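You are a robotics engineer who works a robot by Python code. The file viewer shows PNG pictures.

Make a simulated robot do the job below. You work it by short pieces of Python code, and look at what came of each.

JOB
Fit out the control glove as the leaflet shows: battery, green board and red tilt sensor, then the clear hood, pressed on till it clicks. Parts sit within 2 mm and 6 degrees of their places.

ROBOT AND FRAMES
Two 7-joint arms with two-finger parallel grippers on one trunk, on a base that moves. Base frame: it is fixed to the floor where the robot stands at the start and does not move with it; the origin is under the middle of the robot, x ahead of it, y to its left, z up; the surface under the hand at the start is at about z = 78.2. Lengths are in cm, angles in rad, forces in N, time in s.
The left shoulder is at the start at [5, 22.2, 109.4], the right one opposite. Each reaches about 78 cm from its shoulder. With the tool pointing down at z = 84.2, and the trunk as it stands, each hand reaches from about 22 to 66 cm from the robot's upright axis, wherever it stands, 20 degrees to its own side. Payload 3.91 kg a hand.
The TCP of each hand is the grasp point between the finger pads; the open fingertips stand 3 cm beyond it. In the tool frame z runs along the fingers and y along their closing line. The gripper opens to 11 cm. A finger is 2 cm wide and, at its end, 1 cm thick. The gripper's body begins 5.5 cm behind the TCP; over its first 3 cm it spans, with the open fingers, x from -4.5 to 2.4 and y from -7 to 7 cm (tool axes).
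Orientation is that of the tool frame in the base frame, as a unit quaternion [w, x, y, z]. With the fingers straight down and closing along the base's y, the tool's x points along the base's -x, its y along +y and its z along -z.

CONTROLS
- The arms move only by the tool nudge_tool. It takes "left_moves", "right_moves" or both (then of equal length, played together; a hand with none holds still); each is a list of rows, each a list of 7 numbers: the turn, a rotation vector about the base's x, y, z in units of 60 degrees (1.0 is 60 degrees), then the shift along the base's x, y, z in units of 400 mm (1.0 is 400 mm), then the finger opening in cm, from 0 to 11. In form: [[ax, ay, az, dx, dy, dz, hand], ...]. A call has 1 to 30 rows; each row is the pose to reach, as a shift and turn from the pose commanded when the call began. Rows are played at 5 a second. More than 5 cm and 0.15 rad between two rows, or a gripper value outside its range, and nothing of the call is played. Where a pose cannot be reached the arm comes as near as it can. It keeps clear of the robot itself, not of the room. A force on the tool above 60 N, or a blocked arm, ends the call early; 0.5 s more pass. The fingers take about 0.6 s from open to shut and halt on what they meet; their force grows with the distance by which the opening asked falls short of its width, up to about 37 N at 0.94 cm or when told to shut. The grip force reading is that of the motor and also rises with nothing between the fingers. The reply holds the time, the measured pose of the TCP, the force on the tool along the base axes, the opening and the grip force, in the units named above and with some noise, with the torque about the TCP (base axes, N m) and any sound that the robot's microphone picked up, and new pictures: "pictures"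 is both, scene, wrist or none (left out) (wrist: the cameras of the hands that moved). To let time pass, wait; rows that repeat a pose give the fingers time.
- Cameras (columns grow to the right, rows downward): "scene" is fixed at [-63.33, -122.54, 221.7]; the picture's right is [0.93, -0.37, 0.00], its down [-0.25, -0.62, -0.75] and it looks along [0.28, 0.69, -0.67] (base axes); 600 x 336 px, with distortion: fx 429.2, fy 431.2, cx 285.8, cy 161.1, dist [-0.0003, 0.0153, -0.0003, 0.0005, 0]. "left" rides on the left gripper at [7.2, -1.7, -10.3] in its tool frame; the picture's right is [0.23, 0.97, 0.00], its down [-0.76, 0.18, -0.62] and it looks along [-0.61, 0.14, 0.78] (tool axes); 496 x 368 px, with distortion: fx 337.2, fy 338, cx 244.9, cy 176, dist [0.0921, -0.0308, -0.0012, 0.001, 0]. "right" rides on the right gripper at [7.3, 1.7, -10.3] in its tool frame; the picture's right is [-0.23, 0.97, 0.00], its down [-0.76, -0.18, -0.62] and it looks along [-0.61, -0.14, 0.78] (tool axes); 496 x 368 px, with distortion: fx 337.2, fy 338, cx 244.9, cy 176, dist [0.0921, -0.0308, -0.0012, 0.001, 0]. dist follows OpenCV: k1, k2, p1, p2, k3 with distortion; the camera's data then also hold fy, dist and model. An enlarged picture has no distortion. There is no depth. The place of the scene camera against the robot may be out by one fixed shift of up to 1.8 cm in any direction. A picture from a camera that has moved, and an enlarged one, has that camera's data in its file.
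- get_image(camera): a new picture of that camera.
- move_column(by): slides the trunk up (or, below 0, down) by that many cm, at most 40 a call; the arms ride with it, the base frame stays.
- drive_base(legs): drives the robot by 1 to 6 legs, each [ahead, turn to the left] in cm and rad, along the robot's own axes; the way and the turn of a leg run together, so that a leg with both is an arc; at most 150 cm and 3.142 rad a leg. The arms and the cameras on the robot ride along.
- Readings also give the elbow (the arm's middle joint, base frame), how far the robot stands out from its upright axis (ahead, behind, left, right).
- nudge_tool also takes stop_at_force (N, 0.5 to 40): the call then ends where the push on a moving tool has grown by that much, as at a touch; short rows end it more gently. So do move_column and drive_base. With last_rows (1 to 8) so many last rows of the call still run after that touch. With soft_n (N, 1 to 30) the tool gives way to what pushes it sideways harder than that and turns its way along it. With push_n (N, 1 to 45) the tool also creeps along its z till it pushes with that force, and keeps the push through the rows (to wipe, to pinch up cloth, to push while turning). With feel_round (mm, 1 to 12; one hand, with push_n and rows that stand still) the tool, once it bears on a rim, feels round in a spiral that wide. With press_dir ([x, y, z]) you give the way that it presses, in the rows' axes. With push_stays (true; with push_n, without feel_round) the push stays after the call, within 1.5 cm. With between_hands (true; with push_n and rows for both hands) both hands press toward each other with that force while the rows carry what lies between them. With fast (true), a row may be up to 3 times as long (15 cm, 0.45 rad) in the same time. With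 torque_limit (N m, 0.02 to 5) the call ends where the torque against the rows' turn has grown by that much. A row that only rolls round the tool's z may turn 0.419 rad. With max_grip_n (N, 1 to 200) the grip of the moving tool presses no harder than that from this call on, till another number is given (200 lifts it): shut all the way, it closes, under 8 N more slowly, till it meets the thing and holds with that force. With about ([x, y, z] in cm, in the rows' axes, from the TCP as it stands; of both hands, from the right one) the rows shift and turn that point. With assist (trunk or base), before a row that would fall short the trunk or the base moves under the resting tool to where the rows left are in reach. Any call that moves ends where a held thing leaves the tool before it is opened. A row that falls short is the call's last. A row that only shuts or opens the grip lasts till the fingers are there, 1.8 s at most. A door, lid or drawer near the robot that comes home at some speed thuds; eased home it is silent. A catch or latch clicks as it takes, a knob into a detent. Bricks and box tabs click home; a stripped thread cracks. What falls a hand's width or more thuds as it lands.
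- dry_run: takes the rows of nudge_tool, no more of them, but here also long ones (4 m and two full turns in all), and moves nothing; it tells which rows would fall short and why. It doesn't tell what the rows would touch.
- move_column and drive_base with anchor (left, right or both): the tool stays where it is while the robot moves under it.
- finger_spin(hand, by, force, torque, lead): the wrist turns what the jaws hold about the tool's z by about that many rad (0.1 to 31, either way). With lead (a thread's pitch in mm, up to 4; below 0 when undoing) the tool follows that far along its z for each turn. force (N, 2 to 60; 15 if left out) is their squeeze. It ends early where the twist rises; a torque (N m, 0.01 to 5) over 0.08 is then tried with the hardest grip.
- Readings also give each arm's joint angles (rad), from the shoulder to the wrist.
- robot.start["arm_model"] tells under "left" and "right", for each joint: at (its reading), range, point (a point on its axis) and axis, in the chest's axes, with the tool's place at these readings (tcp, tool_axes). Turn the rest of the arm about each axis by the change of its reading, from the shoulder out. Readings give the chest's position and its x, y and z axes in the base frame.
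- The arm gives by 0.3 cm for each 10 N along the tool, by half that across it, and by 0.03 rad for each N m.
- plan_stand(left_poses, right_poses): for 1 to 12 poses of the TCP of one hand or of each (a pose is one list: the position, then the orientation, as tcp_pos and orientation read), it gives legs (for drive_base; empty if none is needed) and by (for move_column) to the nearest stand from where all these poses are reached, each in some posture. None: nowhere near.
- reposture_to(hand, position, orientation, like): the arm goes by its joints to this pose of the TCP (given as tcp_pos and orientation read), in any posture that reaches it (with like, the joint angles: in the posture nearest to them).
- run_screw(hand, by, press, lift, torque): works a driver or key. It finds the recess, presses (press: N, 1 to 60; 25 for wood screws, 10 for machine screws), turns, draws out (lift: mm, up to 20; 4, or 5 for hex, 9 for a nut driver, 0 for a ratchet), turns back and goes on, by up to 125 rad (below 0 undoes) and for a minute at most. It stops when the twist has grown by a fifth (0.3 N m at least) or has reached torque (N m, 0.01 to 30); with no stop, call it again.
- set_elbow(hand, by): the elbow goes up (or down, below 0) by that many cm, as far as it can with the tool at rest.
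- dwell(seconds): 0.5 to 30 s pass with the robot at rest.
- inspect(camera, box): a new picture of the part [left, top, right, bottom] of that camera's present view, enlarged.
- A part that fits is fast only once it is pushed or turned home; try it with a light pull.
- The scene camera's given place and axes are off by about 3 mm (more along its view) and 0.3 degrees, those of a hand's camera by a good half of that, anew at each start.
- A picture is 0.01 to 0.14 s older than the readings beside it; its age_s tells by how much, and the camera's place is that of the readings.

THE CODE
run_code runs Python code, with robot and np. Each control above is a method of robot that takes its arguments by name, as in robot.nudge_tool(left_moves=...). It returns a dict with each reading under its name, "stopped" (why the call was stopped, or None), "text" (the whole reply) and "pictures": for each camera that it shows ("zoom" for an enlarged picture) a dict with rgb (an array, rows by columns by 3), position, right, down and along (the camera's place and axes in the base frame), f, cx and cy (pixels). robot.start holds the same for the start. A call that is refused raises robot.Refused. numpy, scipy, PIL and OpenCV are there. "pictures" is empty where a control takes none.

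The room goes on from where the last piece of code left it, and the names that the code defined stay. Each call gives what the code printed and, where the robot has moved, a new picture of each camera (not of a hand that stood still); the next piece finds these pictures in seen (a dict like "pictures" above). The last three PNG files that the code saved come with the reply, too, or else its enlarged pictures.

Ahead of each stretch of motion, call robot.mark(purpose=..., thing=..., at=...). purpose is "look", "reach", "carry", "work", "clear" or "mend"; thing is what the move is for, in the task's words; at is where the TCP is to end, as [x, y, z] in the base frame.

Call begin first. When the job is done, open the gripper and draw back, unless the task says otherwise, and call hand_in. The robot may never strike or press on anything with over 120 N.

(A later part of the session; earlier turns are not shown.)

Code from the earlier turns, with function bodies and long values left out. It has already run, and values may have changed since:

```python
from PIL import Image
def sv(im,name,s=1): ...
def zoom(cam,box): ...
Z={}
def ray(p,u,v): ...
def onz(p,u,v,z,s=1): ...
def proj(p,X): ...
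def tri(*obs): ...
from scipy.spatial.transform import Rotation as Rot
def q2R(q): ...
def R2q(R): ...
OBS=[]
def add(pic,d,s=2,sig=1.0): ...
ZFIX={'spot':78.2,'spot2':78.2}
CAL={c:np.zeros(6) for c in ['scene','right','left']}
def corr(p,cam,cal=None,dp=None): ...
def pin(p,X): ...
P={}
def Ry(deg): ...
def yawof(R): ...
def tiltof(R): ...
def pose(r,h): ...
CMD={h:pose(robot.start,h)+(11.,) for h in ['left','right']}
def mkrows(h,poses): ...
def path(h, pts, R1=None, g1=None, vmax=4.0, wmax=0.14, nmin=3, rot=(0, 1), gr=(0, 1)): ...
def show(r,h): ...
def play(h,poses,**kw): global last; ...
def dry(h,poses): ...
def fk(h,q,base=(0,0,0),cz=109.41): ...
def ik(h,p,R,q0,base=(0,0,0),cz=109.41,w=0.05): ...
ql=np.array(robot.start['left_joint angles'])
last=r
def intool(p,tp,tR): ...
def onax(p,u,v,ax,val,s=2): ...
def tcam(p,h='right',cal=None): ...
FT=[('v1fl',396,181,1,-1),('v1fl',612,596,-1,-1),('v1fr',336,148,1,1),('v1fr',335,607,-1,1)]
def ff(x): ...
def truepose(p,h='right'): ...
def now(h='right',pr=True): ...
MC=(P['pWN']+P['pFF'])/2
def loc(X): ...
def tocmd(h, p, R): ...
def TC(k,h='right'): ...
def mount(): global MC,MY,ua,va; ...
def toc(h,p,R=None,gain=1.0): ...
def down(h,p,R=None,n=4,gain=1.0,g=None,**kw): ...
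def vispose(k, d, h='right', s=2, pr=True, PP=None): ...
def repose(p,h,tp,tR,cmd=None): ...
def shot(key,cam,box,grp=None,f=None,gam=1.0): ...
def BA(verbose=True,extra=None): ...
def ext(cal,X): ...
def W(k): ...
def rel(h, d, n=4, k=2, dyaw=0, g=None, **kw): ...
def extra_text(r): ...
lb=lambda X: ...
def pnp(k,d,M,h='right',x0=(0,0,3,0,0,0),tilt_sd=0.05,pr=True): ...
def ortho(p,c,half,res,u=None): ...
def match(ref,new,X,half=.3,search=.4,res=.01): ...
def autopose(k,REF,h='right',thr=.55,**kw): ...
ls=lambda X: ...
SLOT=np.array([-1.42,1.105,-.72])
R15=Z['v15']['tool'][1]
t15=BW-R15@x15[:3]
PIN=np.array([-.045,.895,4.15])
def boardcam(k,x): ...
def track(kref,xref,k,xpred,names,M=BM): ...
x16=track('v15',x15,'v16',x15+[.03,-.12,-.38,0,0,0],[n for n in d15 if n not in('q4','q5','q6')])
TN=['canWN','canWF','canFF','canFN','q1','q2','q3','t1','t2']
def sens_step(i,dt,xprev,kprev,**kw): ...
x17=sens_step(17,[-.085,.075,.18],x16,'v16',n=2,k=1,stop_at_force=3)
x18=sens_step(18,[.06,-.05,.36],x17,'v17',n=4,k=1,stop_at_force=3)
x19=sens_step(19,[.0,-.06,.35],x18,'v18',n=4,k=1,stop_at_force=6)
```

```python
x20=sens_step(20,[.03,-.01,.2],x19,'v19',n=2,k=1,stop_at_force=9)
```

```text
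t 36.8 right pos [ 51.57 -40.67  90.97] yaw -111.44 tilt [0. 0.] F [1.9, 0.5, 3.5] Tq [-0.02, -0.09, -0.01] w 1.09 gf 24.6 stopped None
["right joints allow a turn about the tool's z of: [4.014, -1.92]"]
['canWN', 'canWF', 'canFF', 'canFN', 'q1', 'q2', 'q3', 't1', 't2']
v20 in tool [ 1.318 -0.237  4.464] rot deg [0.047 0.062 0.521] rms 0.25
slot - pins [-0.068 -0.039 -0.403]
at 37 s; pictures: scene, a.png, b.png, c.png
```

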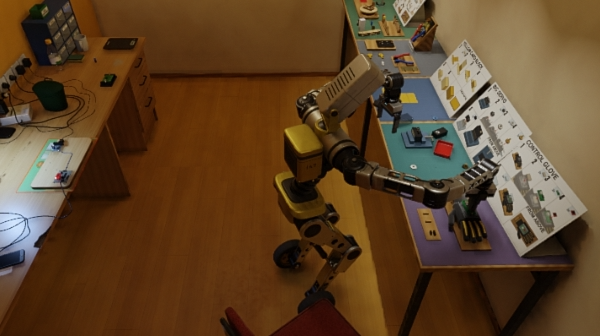

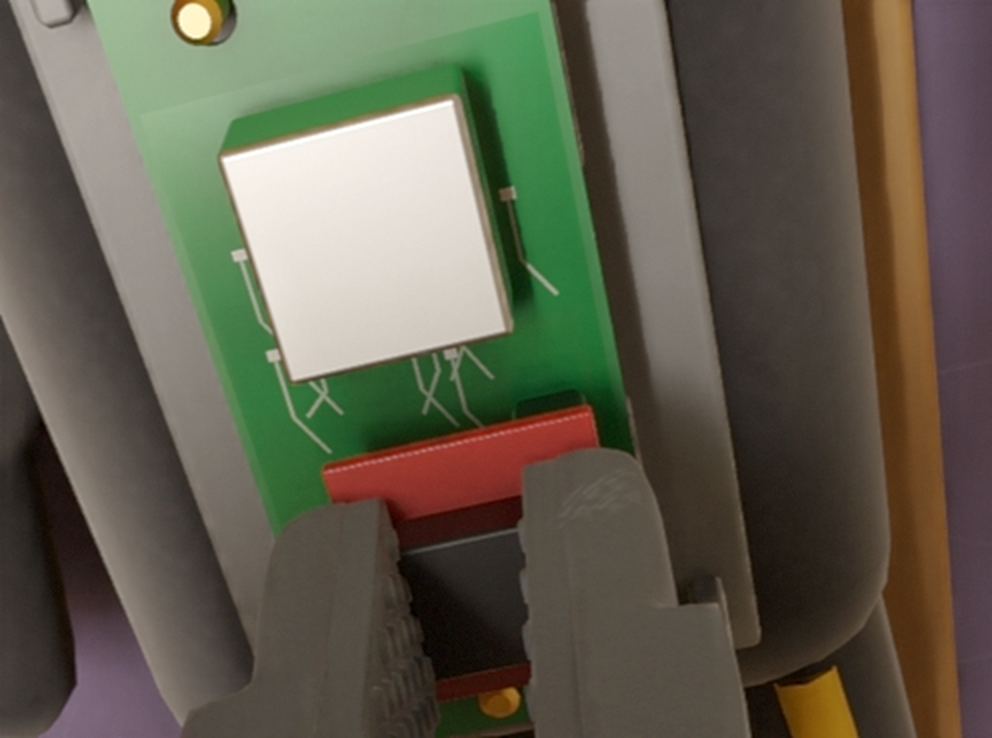

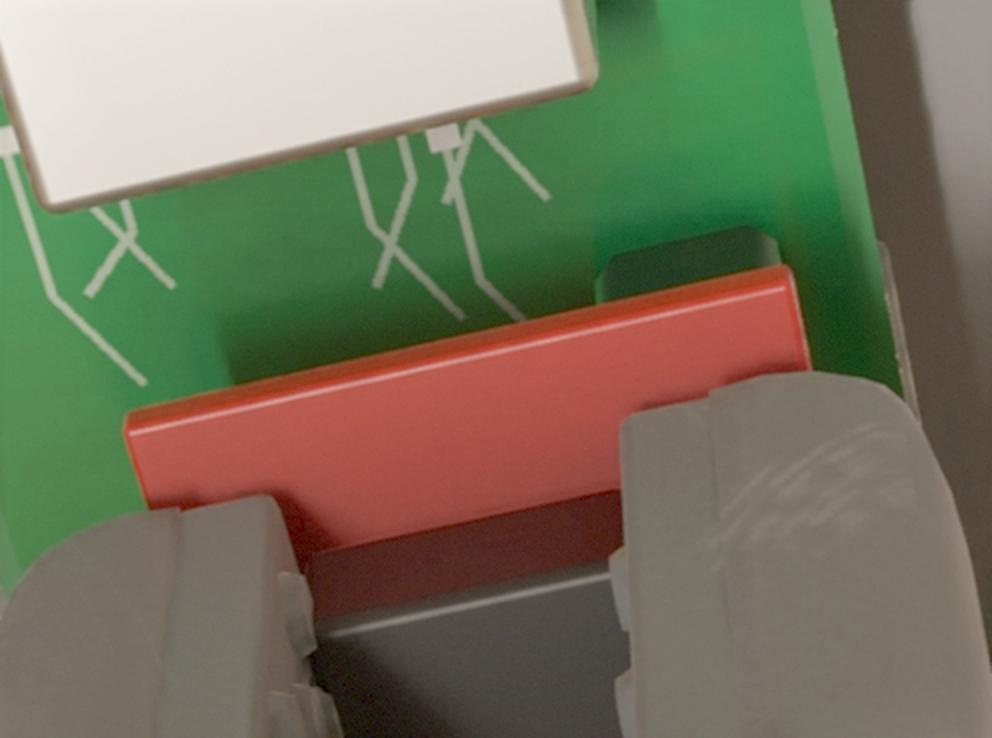

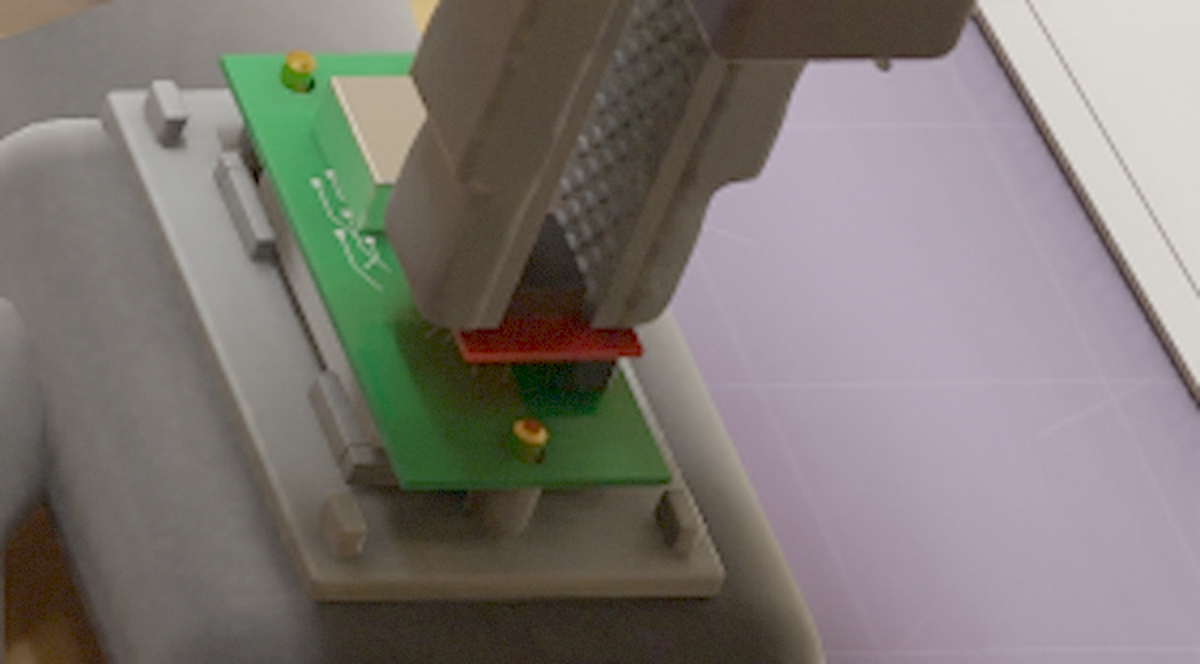

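```python
c15=corr(Z['v15h'],'right');c15['position']=c15['position']+t15-Z['v15h']['tool'][0]
def heights(c,bot,top,z0):
    B=onz(c,*bot,z0,2);o,d=ray(c,(top[0]+.5)/2-.5,(top[1]+.5)/2-.5);t=((B-o)[:2]@d[:2])/(d[:2]@d[:2]);return B,o+t*d
zt=P['trayFF'][2]
print('tray near corner',ls(onz(c15,373,714,zt,2)))
for b,t in [((511,192),(437,305)),((748,406),(691,527)),((606,178),(548,283)),((341,270),(250,402)),((412,256),(326,388))]:
    B,T_=heights(c15,b,t,zt);print(ls(B),ls(T_))
shot('lf6','scene',[503,190,519,199],None,'a.png',0.6)
shot('lf5','scene',[478,174,502,196],None,'b.png',0.6)
shot('h3','scene',[395,105,425,135],None,'c.png',0.8)
```

```text
tray near corner [-2.916 -2.897 -1.685]
[ 1.066  0.529 -1.685] [ 1.068  0.528 -0.365]
[-0.955  1.213 -1.685] [-0.987  1.242 -0.345]
[ 1.019  1.211 -1.685] [ 0.989  1.235 -0.488]
[ 0.758 -0.938 -1.685] [ 0.758 -0.937 -0.17 ]
[ 0.75  -0.402 -1.685] [ 0.74  -0.395 -0.178]
at 37 s; pictures: a.png, b.png, c.png
```

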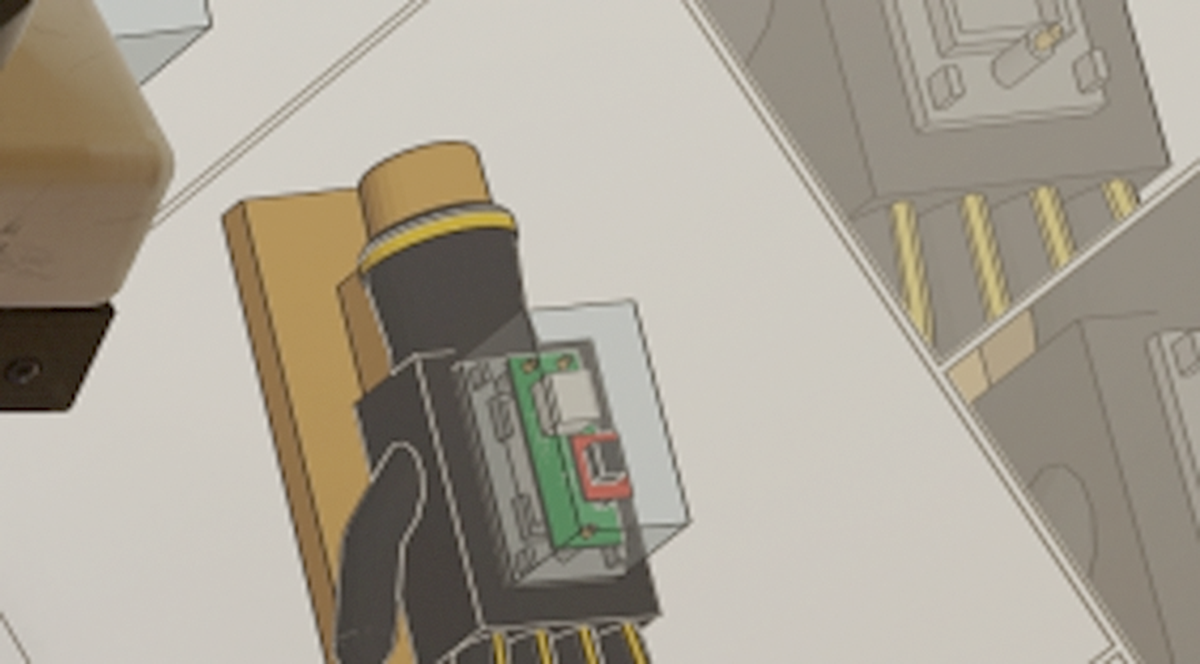

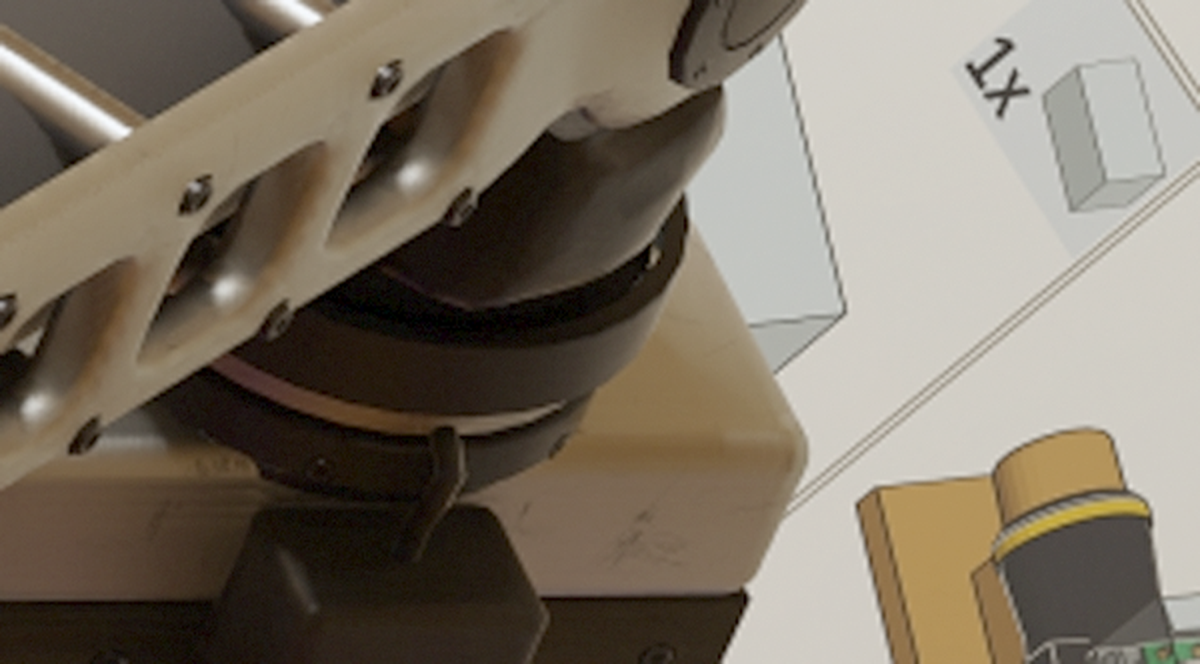

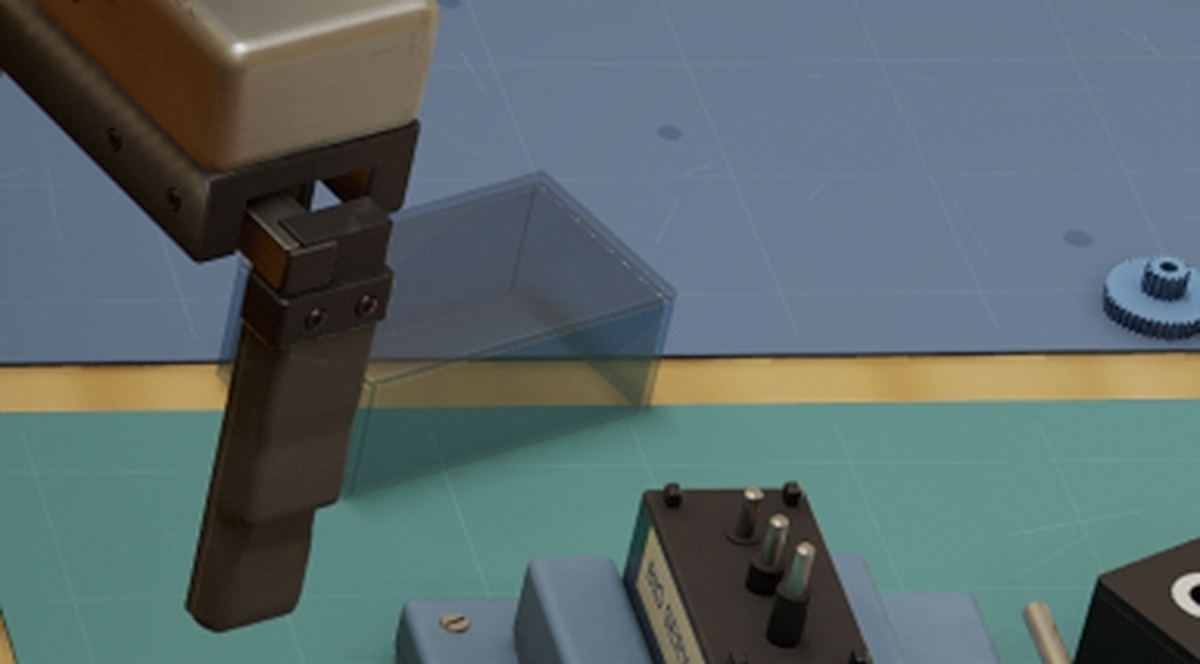

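```python
x21=sens_step(21,[.03,.03,.35],x20,'v20',n=3,k=1,stop_at_force=14)
```

```text
t 37.6 right pos [ 51.57 -40.66  90.96] yaw -111.60 tilt [ 0.064 -0.095] F [-1.3, -0.7, 11.3] Tq [-0.03, 0.05, 0.04] w 1.09 gf 24.3 stopped None
["right joints allow a turn about the tool's z of: [4.014, -1.92]"]
['canWN', 'canWF', 'canFF', 'canFN', 'q1', 'q2', 'q3', 't1', 't2']
v21 in tool [ 1.313 -0.242  4.457] rot deg [0.11  0.015 0.465] rms 0.28
slot - pins [-0.071 -0.043 -0.411]
at 38 s; pictures: scene, a.png, b.png, c.png
```

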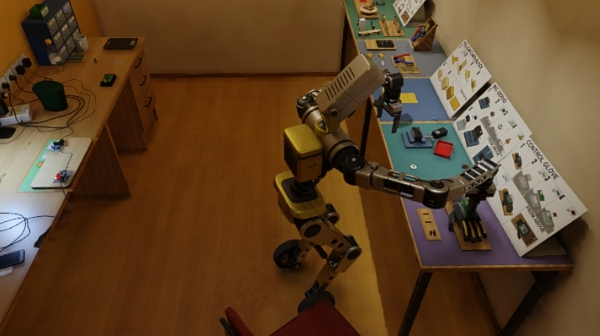

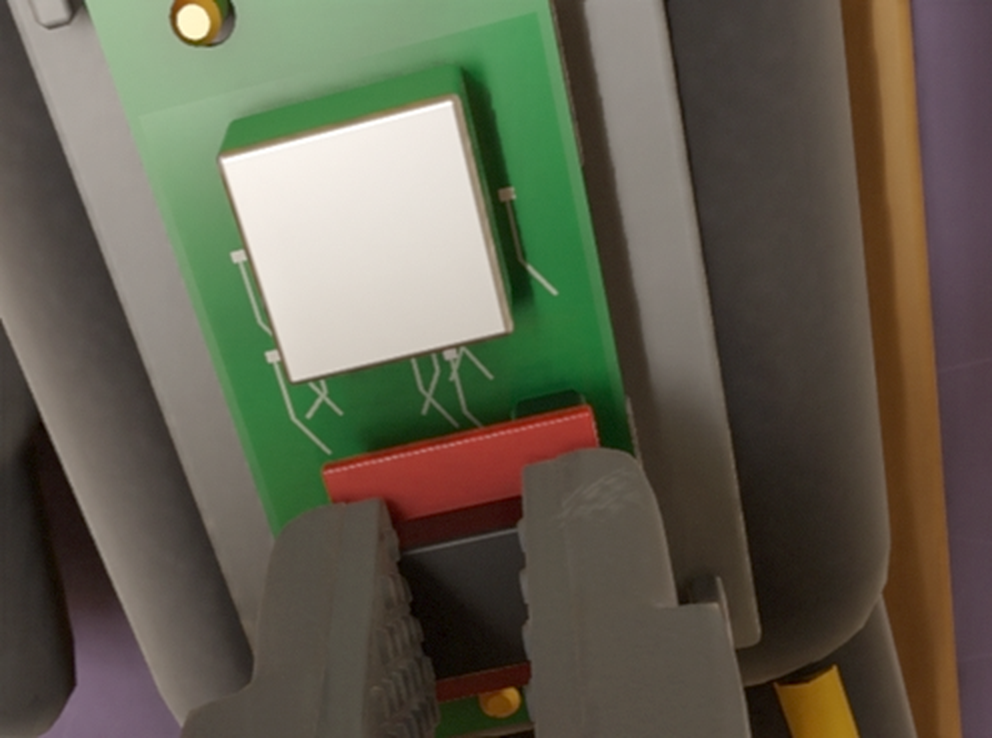

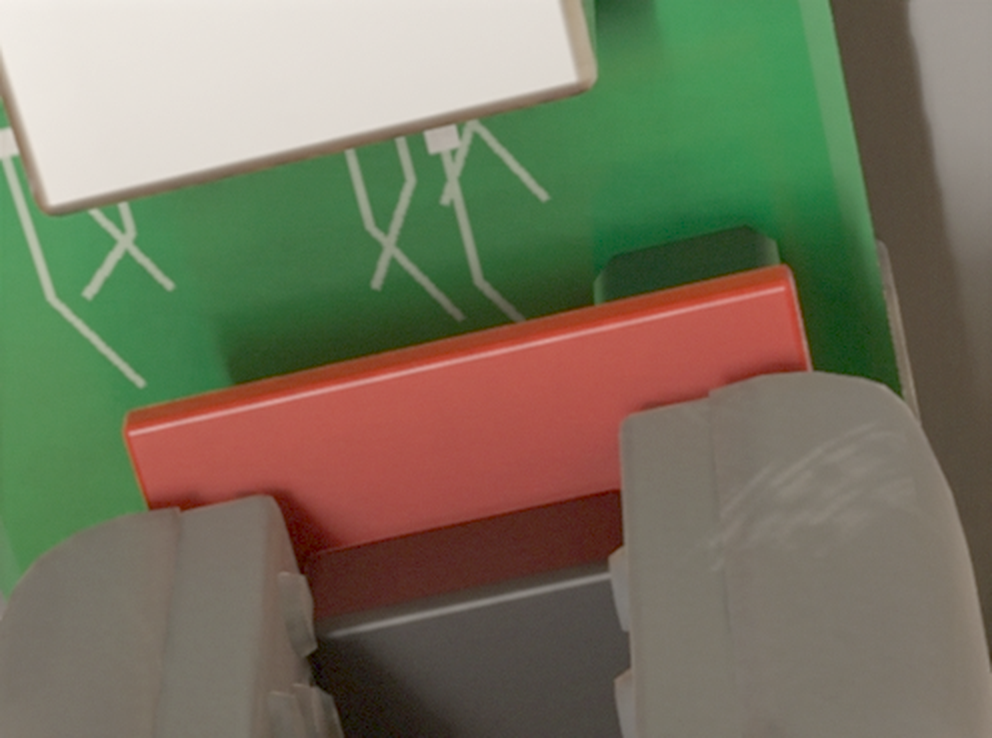

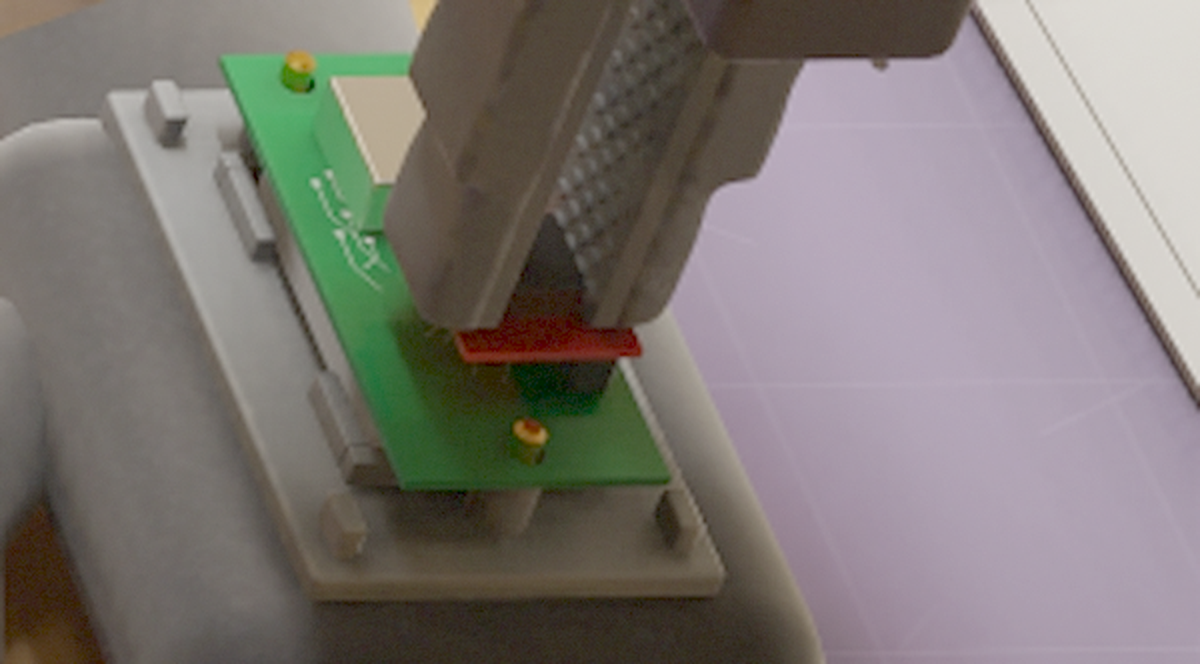

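```python
ims=[]
for i in range(4):
    z=shot('lf6b','scene',[507,193,515,199],None);ims.append(z['rgb'].astype(float))
im=np.mean(ims,0);print(z['f'])
im=(255*(im/255)**.7).astype(np.uint8)
u0,v0=(600+.5)/2-.5,(440+.5)/2-.5
o,d=ray(Z['lf6'],u0,v0);uv=pin(z,o+d*200)[0];print(uv)
k=z['f']/Z['lf6']['f'];h=int(85*k)
x0,y0=max(0,int(uv[0])-h),max(0,int(uv[1])-h)
crop=im[y0:y0+2*h,x0:x0+2*h];Image.fromarray(crop).resize((crop.shape[1]*5,crop.shape[0]*5),Image.BICUBIC).save('a.png')
```

```text
6523.6
[300.931 190.682]
at 38 s; pictures: a.png
```

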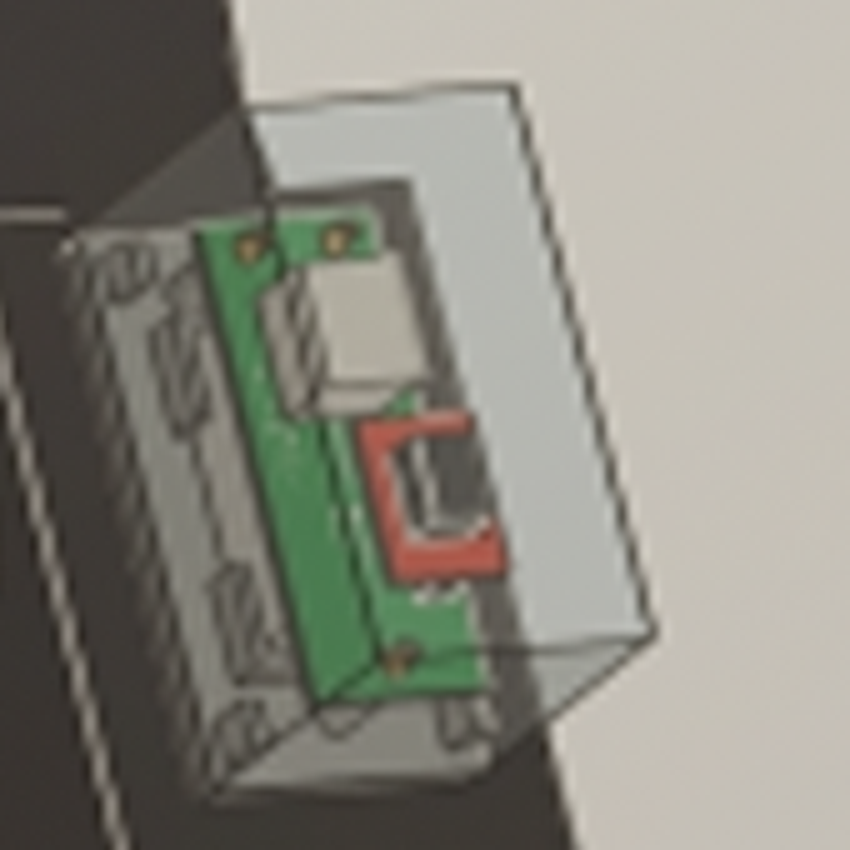

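```python
ch=W('h3')
for b,t in [((648,407),(677,293)),((347,498),(372,383)),((219,375),(240,255))]: print(heights(ch,b,t,78.2))
print('far',onz(ch,541,171,82.2,2),'left cam',onz(W('h2'),328,238,78.2,2),onz(W('h2'),380,382,82.2,2),P['hdA0'],P['hdA1'])
def rawpic(k):
    q=dict(robot.start['pictures']['right']);q.update({a:Z[k][a] for a in ['position','right','down','along']});return q
print('castor',onz(rawpic('v13'),32,100,6),onz(rawpic('v7'),73,146,6),onz(rawpic('v1w'),14,122,6),'leg inner',onz(rawpic('v13'),108,148,10))
print('seat corner',tri((rawpic('v7'),47,163),(W('base'),563,530,2)))
print('wheel',onz(W('base'),535,540,20,2),onz(W('base'),430,370,10,2))
print('table leg',onz(W('base'),925,440,74,2))
print('vise',onz(W('s1'),490,140,88,2),onz(W('s1'),368,168,79.5,2),onz(W('s1'),403,275,79.5,2),onz(W('s1'),425,150,82,2))
shot('vise','scene',[390,110,470,155],None,'a.png',0.7)
print(last['text'])
```

```text
(array([70.935, 26.762, 78.2  ]), array([70.964, 26.736, 81.67 ]))
(array([62.076, 26.449, 78.2  ]), array([62.081, 26.445, 81.68 ]))
(array([61.918, 31.889, 78.2  ]), array([61.86 , 31.935, 81.832]))
far [70.284 31.698 82.2  ] left cam [62.162 26.299 78.2  ] [61.465 25.815 82.2  ] [61.72  25.975 78.691] [61.538 25.861 82.148]
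castor [-34.571 -36.842   6.   ] [-34.699 -36.973   6.   ] [-34.524 -35.788   6.   ] leg inner [-26.865 -57.885  10.   ]
seat corner (array([ -8.6  , -32.045,  42.905]), [0.126, 0.126])
wheel [ -5.927 -20.472  20.   ] [-6.047 19.101 10.   ]
table leg [ 23.59  -53.114  74.   ]
vise [61.564 11.595 88.   ] [59.642 20.751 79.5  ] [55.249  9.779 79.5  ] [62.314 18.431 82.   ]
clock: 37.6
left_tcp_pos: [34.0, 1.49, 108.6]
left_orientation: [0.001, 0.001, 1.0, 0.001]
left_wrist_force: [0.7, 0.1, 0.0]
left_wrist_torque: [-0.02, 0.01, 0.01]
left_gripper_width: 11.0
left_gripper_force: 0.0
left_joint angles: [1.789, 0.262, -1.182, 1.772, -1.253, 1.951, -1.527]
left_elbow: [33.24, 28.16, 116.48]
right_tcp_pos: [51.57, -40.66, 90.96]
right_orientation: [0.001, 0.827, 0.562, 0.0]
right_wrist_force: [-1.3, -0.7, 11.3]
right_wrist_torque: [-0.03, 0.05, 0.04]
right_gripper_width: 1.09
right_gripper_force: 24.3
right_joint angles: [1.737, 0.972, -1.827, 1.236, -1.443, 1.489, -0.949]
right_elbow: [23.41, -45.67, 111.8]
right joints allow a turn about the tool's z of: [4.014, -1.92]
trunk travel left (down, up): [-33.5, 14.8]
robot x, y, heading: [0.07, -0.0, -0.001]
stands out: [58.2, 29.3, 34.2, 52.0]
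chest position: [-0.12, 0.09, 109.25]
chest axes: [[1.0, -0.0001, 0.001], [0.0001, 1.0, -0.0007], [-0.001, 0.0007, 1.0]]
at 38 s; pictures: a.png
```

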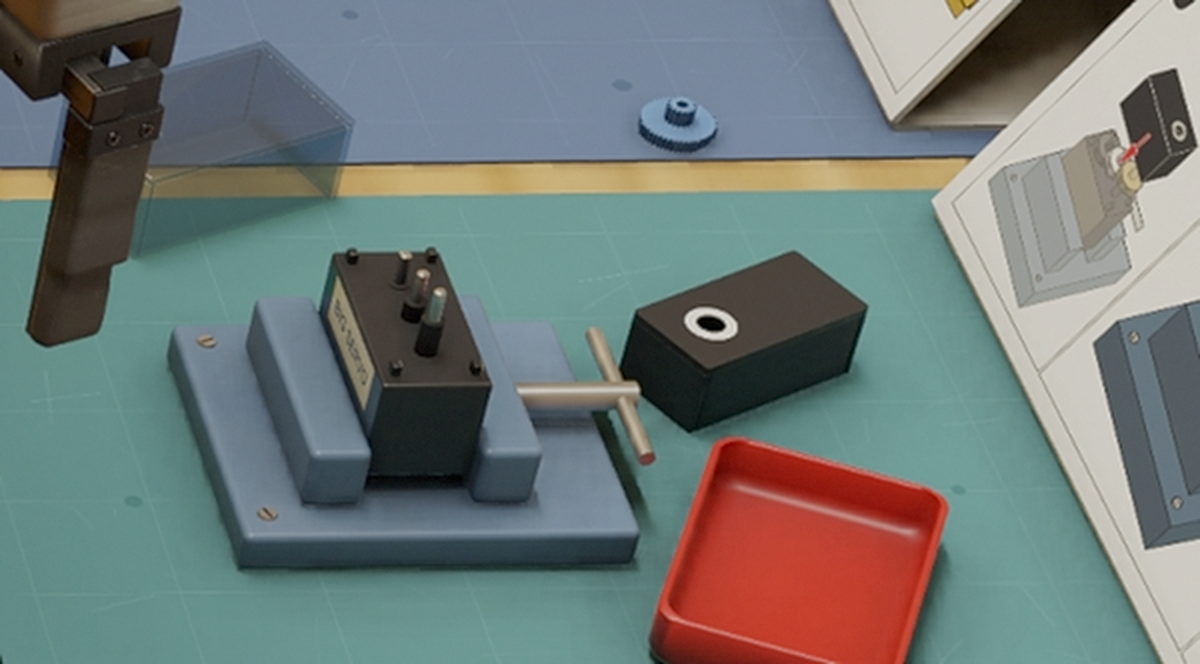

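```python
HC=np.array([66.42,29.33,78.2])
def pad(a,b):
    n=max(len(a),len(b));return a+[a[-1]]*(n-len(a)),b+[b[-1]]*(n-len(b))
p0,Ra,_=CMD['right'];print(p0)
pl=path('left',[[46,20,105],[56.4,29.33,92]],Ry(2),8.0,vmax=3.5)
sv_=CMD['right'];CMD['right']=(p0+[0,0,.5],Ra,2.2)
pr=path('right',[p0+[0,0,10],[44,-37,103],[31,-31,103]],Ra,2.2,vmax=3.5,nmin=len(pl));CMD['right']=sv_
print(len(pl),len(pr))
print(robot.dry_run(left_moves=mkrows('left',pl),right_moves=mkrows('right',pr))['text'])
q=ql
for p,R,g in pl: q,e=ik('left',p,R,q)
print(q,e)
q,e=ik('left',np.array([66.4,29.3,82.5]),Ry(2),q,(10,0,0));print(q,e)
for b in [(10,0,-1.0),(12.5,-1.3,-.95),(10,0,-1.1)]:
    for y in [-111.2,68.8]:
        q2,e=ik('left',np.array([MC[0],MC[1],89.5]),Ry(y),q,b);print(b,y,q2,round(e,3),fk('left',q2,b)[2][3])
```

```text
[ 51.48  -40.641  90.18 ]
15 15
every row is in reach
[ 1.483  0.671 -1.342  1.107 -1.711  1.695 -2.686] 7.387741219339885e-06
[ 1.323  0.651 -1.382  1.065 -1.76   1.508 -2.706] 2.336635509944483e-05
(10, 0, -1.0) -111.2 [ 1.664  0.474 -1.752  1.454 -1.571  1.421 -2.982] 6.127 [ 56.107  -8.771 111.587]
(10, 0, -1.0) 68.8 [ 1.367  0.375 -1.224  1.157 -1.857  1.736 -0.216] 0.0 [ 54.197 -10.751 104.317]
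(12.5, -1.3, -0.95) -111.2 [ 1.641  0.404 -1.711  1.456 -1.571  1.45  -2.982] 4.939 [ 57.865  -9.541 111.104]
(12.5, -1.3, -0.95) 68.8 [ 1.349  0.319 -1.217  1.225 -1.87   1.758 -0.15 ] 0.0 [ 56.074 -11.071 103.723]
(10, 0, -1.1) -111.2 [ 1.662  0.622 -1.743  1.523 -1.571  1.444 -2.982] 5.02 [ 57.551  -9.762 111.365]
(10, 0, -1.1) 68.8 [ 1.338  0.55  -1.207  1.305 -1.829  1.745 -0.144] 0.0 [ 56.211 -11.045 104.008]
at 38 s; pictures: scene
```

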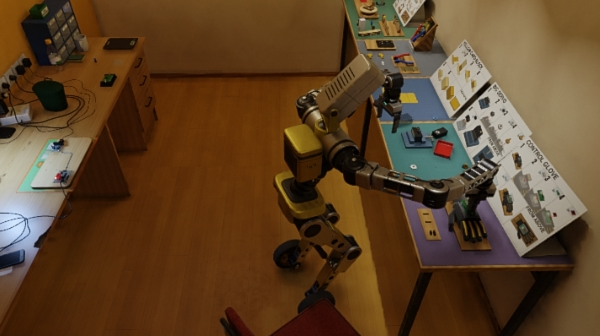

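```python
shot('l0fl','left',[60,55,150,122],'left0',None,0.5);shot('l0fr','left',[330,115,410,175],'left0',None,0.5)
robot.mark(purpose='clear',thing='red tilt sensor',at=[31,-31,103])
p0,Ra,_=CMD['right']
r=play('right',[(p0+[0,0,.45],Ra,2.2)]);print(extra_text(r))
r=robot.nudge_tool(left_moves=mkrows('left',pl),right_moves=mkrows('right',pr));last=r
CMD['left']=pl[-1];CMD['right']=pr[-1];show(r,'right');show(r,'left');print(extra_text(r))
shot('s22','scene',[466,205,482,214],None,'a.png',0.6)
sv((255*(Z['l0fl']['rgb']/255.)**.5).astype(np.uint8),'b.png',2);sv((255*(Z['l0fr']['rgb']/255.)**.5).astype(np.uint8),'c.png',2)
```

```text
t 38.3 right pos [ 51.55 -40.72  90.71] yaw -110.94 tilt [ 0.159 -0.029] F [0.1, -0.4, 2.9] Tq [0.01, -0.05, -0.02] w 2.21 gf 0.8 stopped None
["right joints allow a turn about the tool's z of: [4.014, -1.92]"]
t 41.8 right pos [ 31.18 -30.93 102.99] yaw -110.94 tilt [ 0.159 -0.029] F [0.2, -0.6, -0.2] Tq [-0.01, 0.0, -0.01] w 2.2 gf 0.0 stopped None
t 41.8 left pos [56.57 29.36 92.03] yaw 2.41 tilt [ 0.119 -0.227] F [-0.2, 0.1, -0.8] Tq [0.0, -0.03, 0.0] w 8.03 gf 0.1 stopped None
["left joints allow a turn about the tool's z of: [0.175, -5.585]", "right joints allow a turn about the tool's z of: [3.316, -2.618]"]
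at 42 s; pictures: scene, right, left, a.png, b.png, c.png
```

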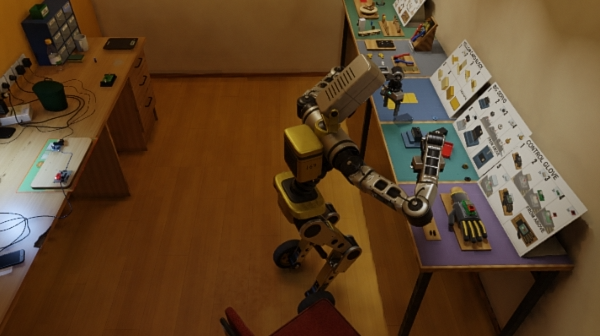

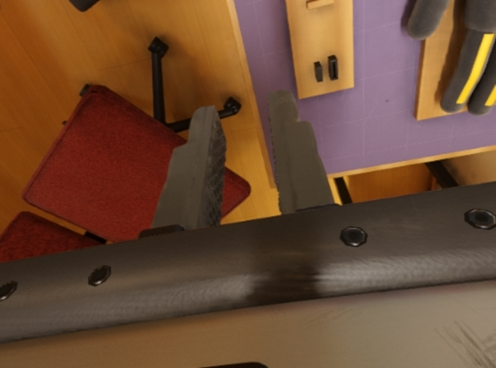

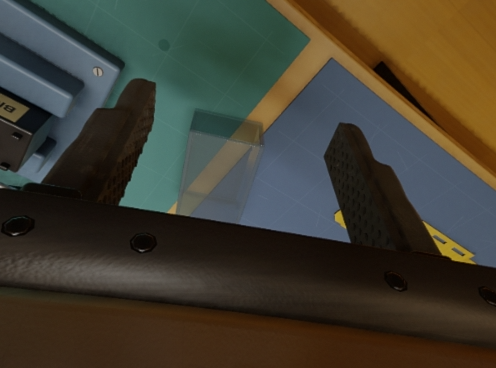

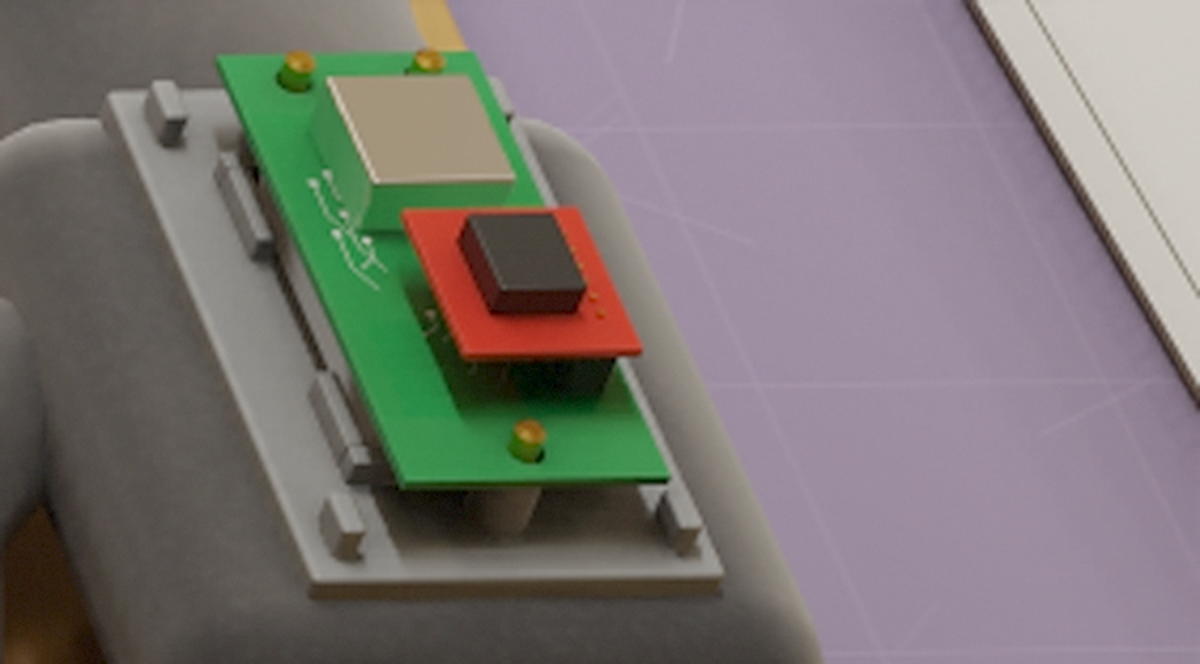

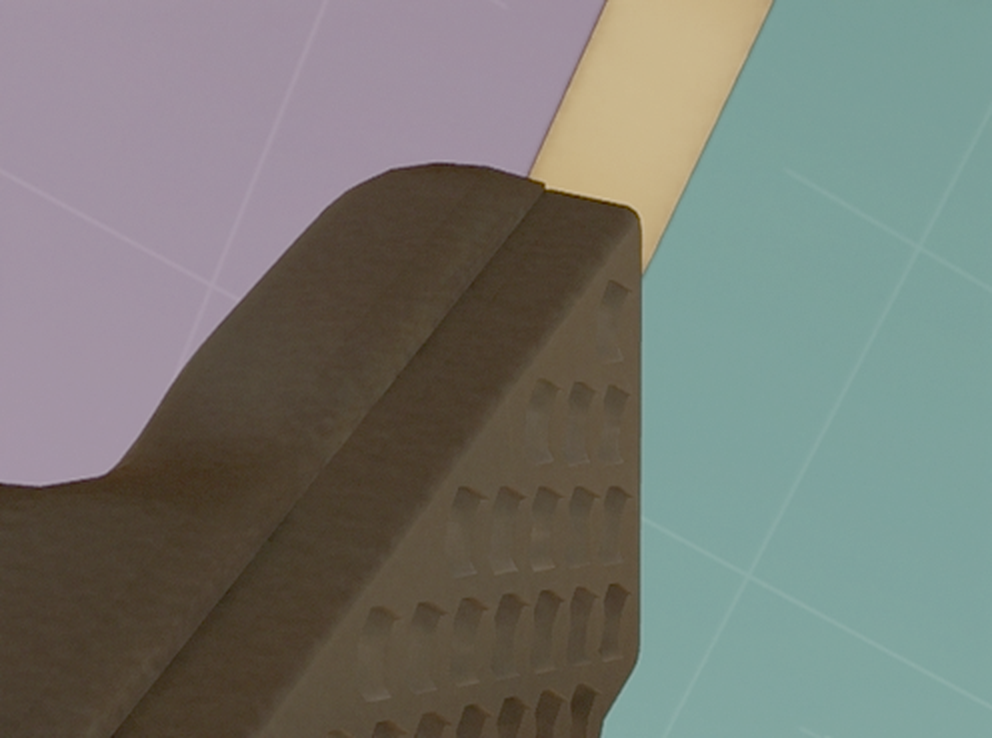

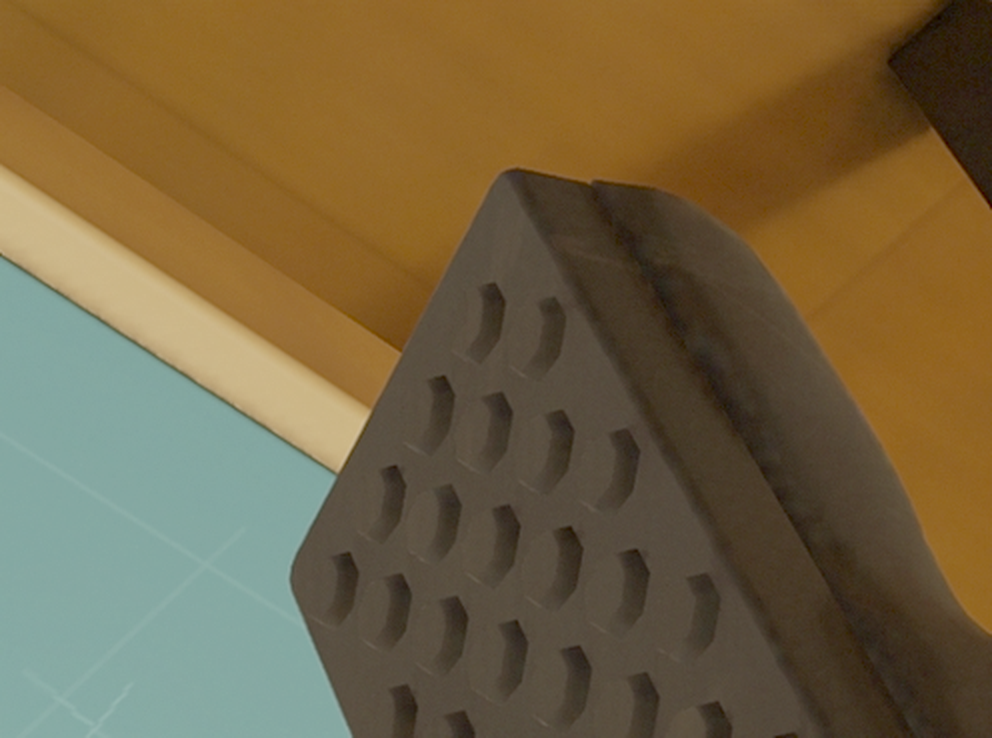

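```python
FT+=[('l0fl',642,208,1,-1),('l0fl',640,664,-1,-1),('l0fr',507,164,1,1),('l0fr',286,578,-1,1)]
shot('w1','left',[150,100,310,225],'w1','a.png',0.7)
shot('w1w','left',[70,10,350,218],'w1','b.png',0.7)
shot('h4','scene',[390,110,430,132],None,'c.png',0.7)
```

```text
at 42 s; pictures: a.png, b.png, c.png
```

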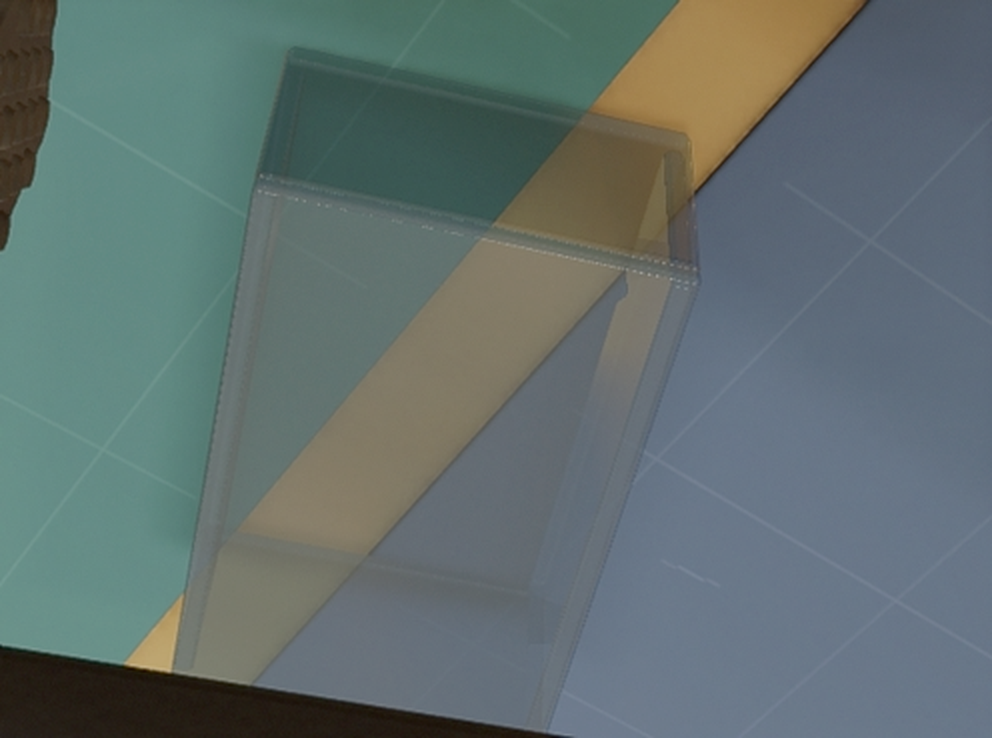

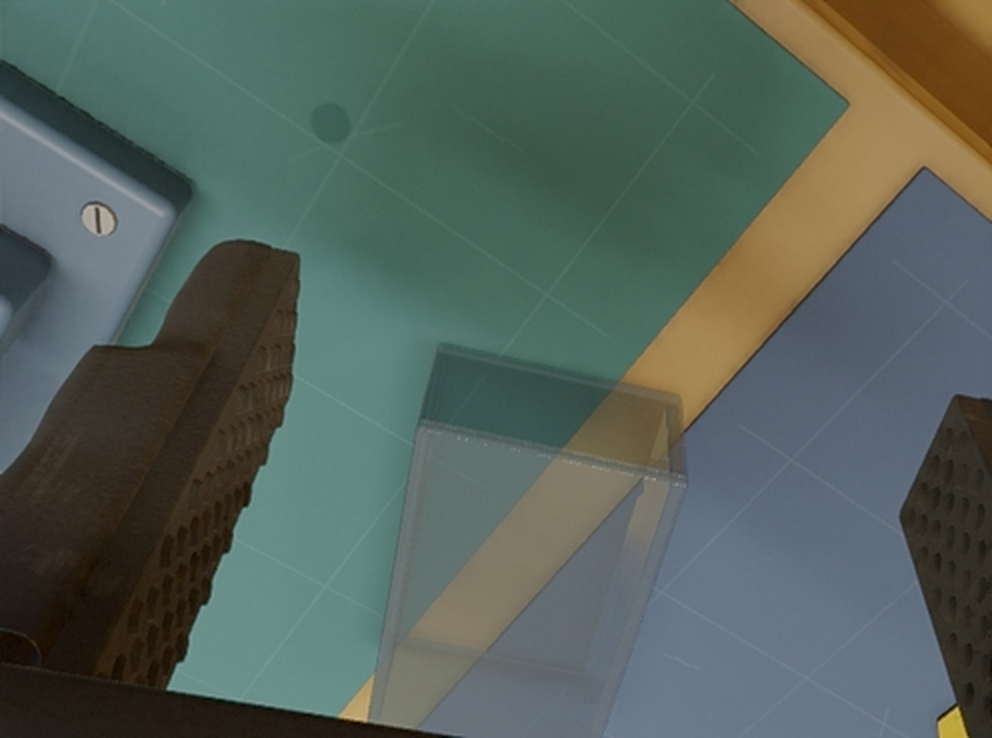

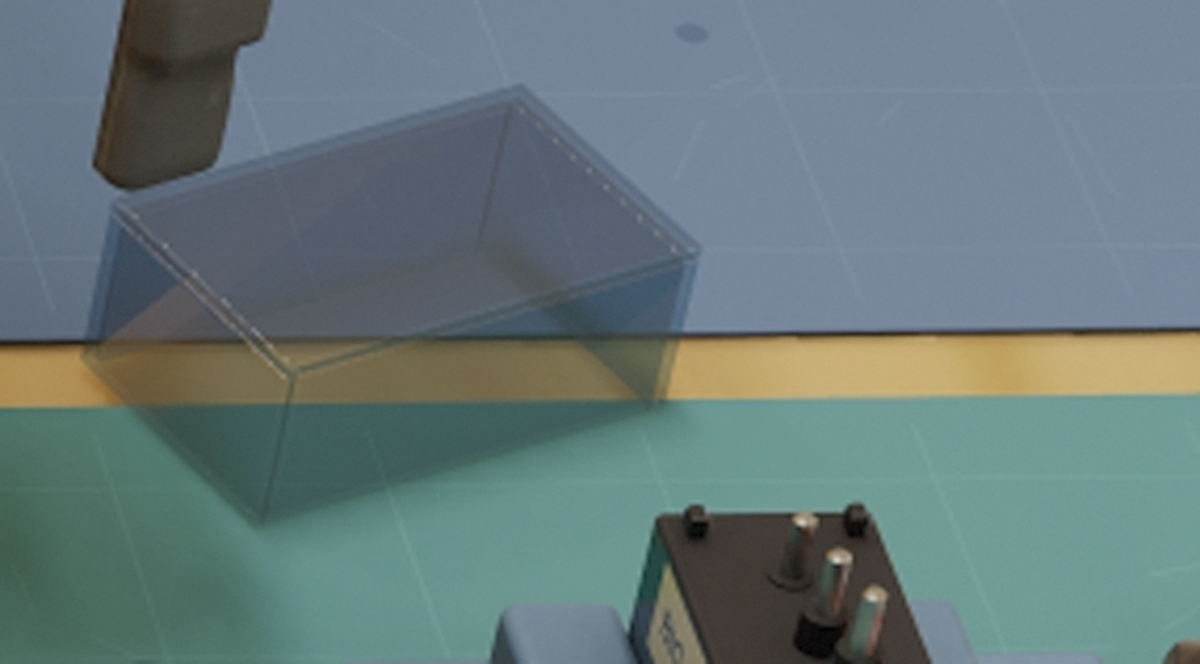

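```python
OBS[:]=[o for o in OBS if o[0] not in('h1',)]
add('h4',dict(hdA0=(260,526),hdA1=(291,378),hdB0=(82,357),hdB1=(112,202),hdC1=(521,85),hdD1=(702,250),hdD0=(665,400)),sig=1.5)
add('w1',dict(hdA0=(289,46),hdA1=(256,175),hdB0=(690,135),hdB1=(700,272)),sig=1.2)
add('w1w',dict(screw=(99,218),teal2=(849,102)));add('vise',dict(screw=(206,342)));add('s1',dict(teal2=(216,100)))
ZFIX.update(hdA0=78.2,hdB0=78.2)
X=BA(extra=ext);mount();print(ext(CAL,X)[:16]*5)
for n in ['hdA0','hdA1','hdB0','hdB1','screw','teal2']: print(n,P[n])
robot.mark(purpose='reach',thing='clear hood',at=[66.4,29.3,82.6])
r=robot.drive_base(legs=[[10,0]]);last=r;show(r,'left');print(r['robot x, y, heading'],r['chest position'],extra_text(r))
def rebase(b0,b1):
    Rz=Rot.from_euler('z',b1[2]-b0[2]).as_matrix()
    for h in CMD:
        p,R,g=CMD[h];CMD[h]=(Rz@(p-[b0[0],b0[1],0])+[b1[0],b1[1],0],Rz@R,g)
B1=r['robot x, y, heading'];rebase([0.07,0,-.001],B1)
shot('w2','left',[150,0,350,148],'w2','a.png',0.7)
```

```text
scene [-0.023  0.764  0.99 ] [-0.119 -0.107  0.288] sd [0.314 0.316 0.308] [0.076 0.085 0.099]
right [-0.041  0.095 -0.154] [-0.214  0.003  0.181] sd [0.035 0.03  0.048] [0.081 0.084 0.08 ]
left [-0.022 -0.093 -0.161] [-0.017  0.044  0.006] sd [0.043 0.041 0.048] [0.127 0.124 0.087]
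L1 0.39 ; R1 0.32 ; br 0.39 ; gr 0.57 ; gs 0.63 ; h2 0.38 ; h4 0.29 ; ps 0.46 ; s1 0.18 ; s3 1.66 ['matc']; s_bat 1.24 ['g1']; sr 0.84 ; ss 0.93 ['chFN']; v12p 0.65 ; v13 0.45 ; v1b 0.17 ; v1m 0.3 ; v1w 0.33 ; v3m 0.46 ; v4p 0.73 ; v4t 0.53 ; v5 0.36 ; v6 0.36 ; v7 0.52 ; vise 0.97 ; w1 0.24 ; w1w 0.35 ; 
MC [ 51.746 -39.196  85.014] yaw -111.26362076840225
[ 6.244  0.751  6.808 -1.323 -6.311  1.527 -4.97   0.295  2.984 -1.219  2.436 -2.238 -1.434  2.187 -0.519  1.059]
hdA0 [62.251 26.614 78.156]
hdA1 [62.255 26.623 81.463]
hdB0 [62.069 32.165 78.184]
hdB1 [61.996 32.133 81.709]
screw [60.547 19.904 79.721]
teal2 [55.042 33.33  78.244]
t 43.2 left pos [66.54 29.29 91.95] yaw 2.41 tilt [ 0.119 -0.227] F [0.4, -0.8, 0.8] Tq [0.02, -0.02, 0.04] w 8.03 gf 0.1 stopped None
[10.11, 0.05, -0.004] [10.0, -0.0, 109.24] []
at 43 s; pictures: scene, right, left, a.png
```

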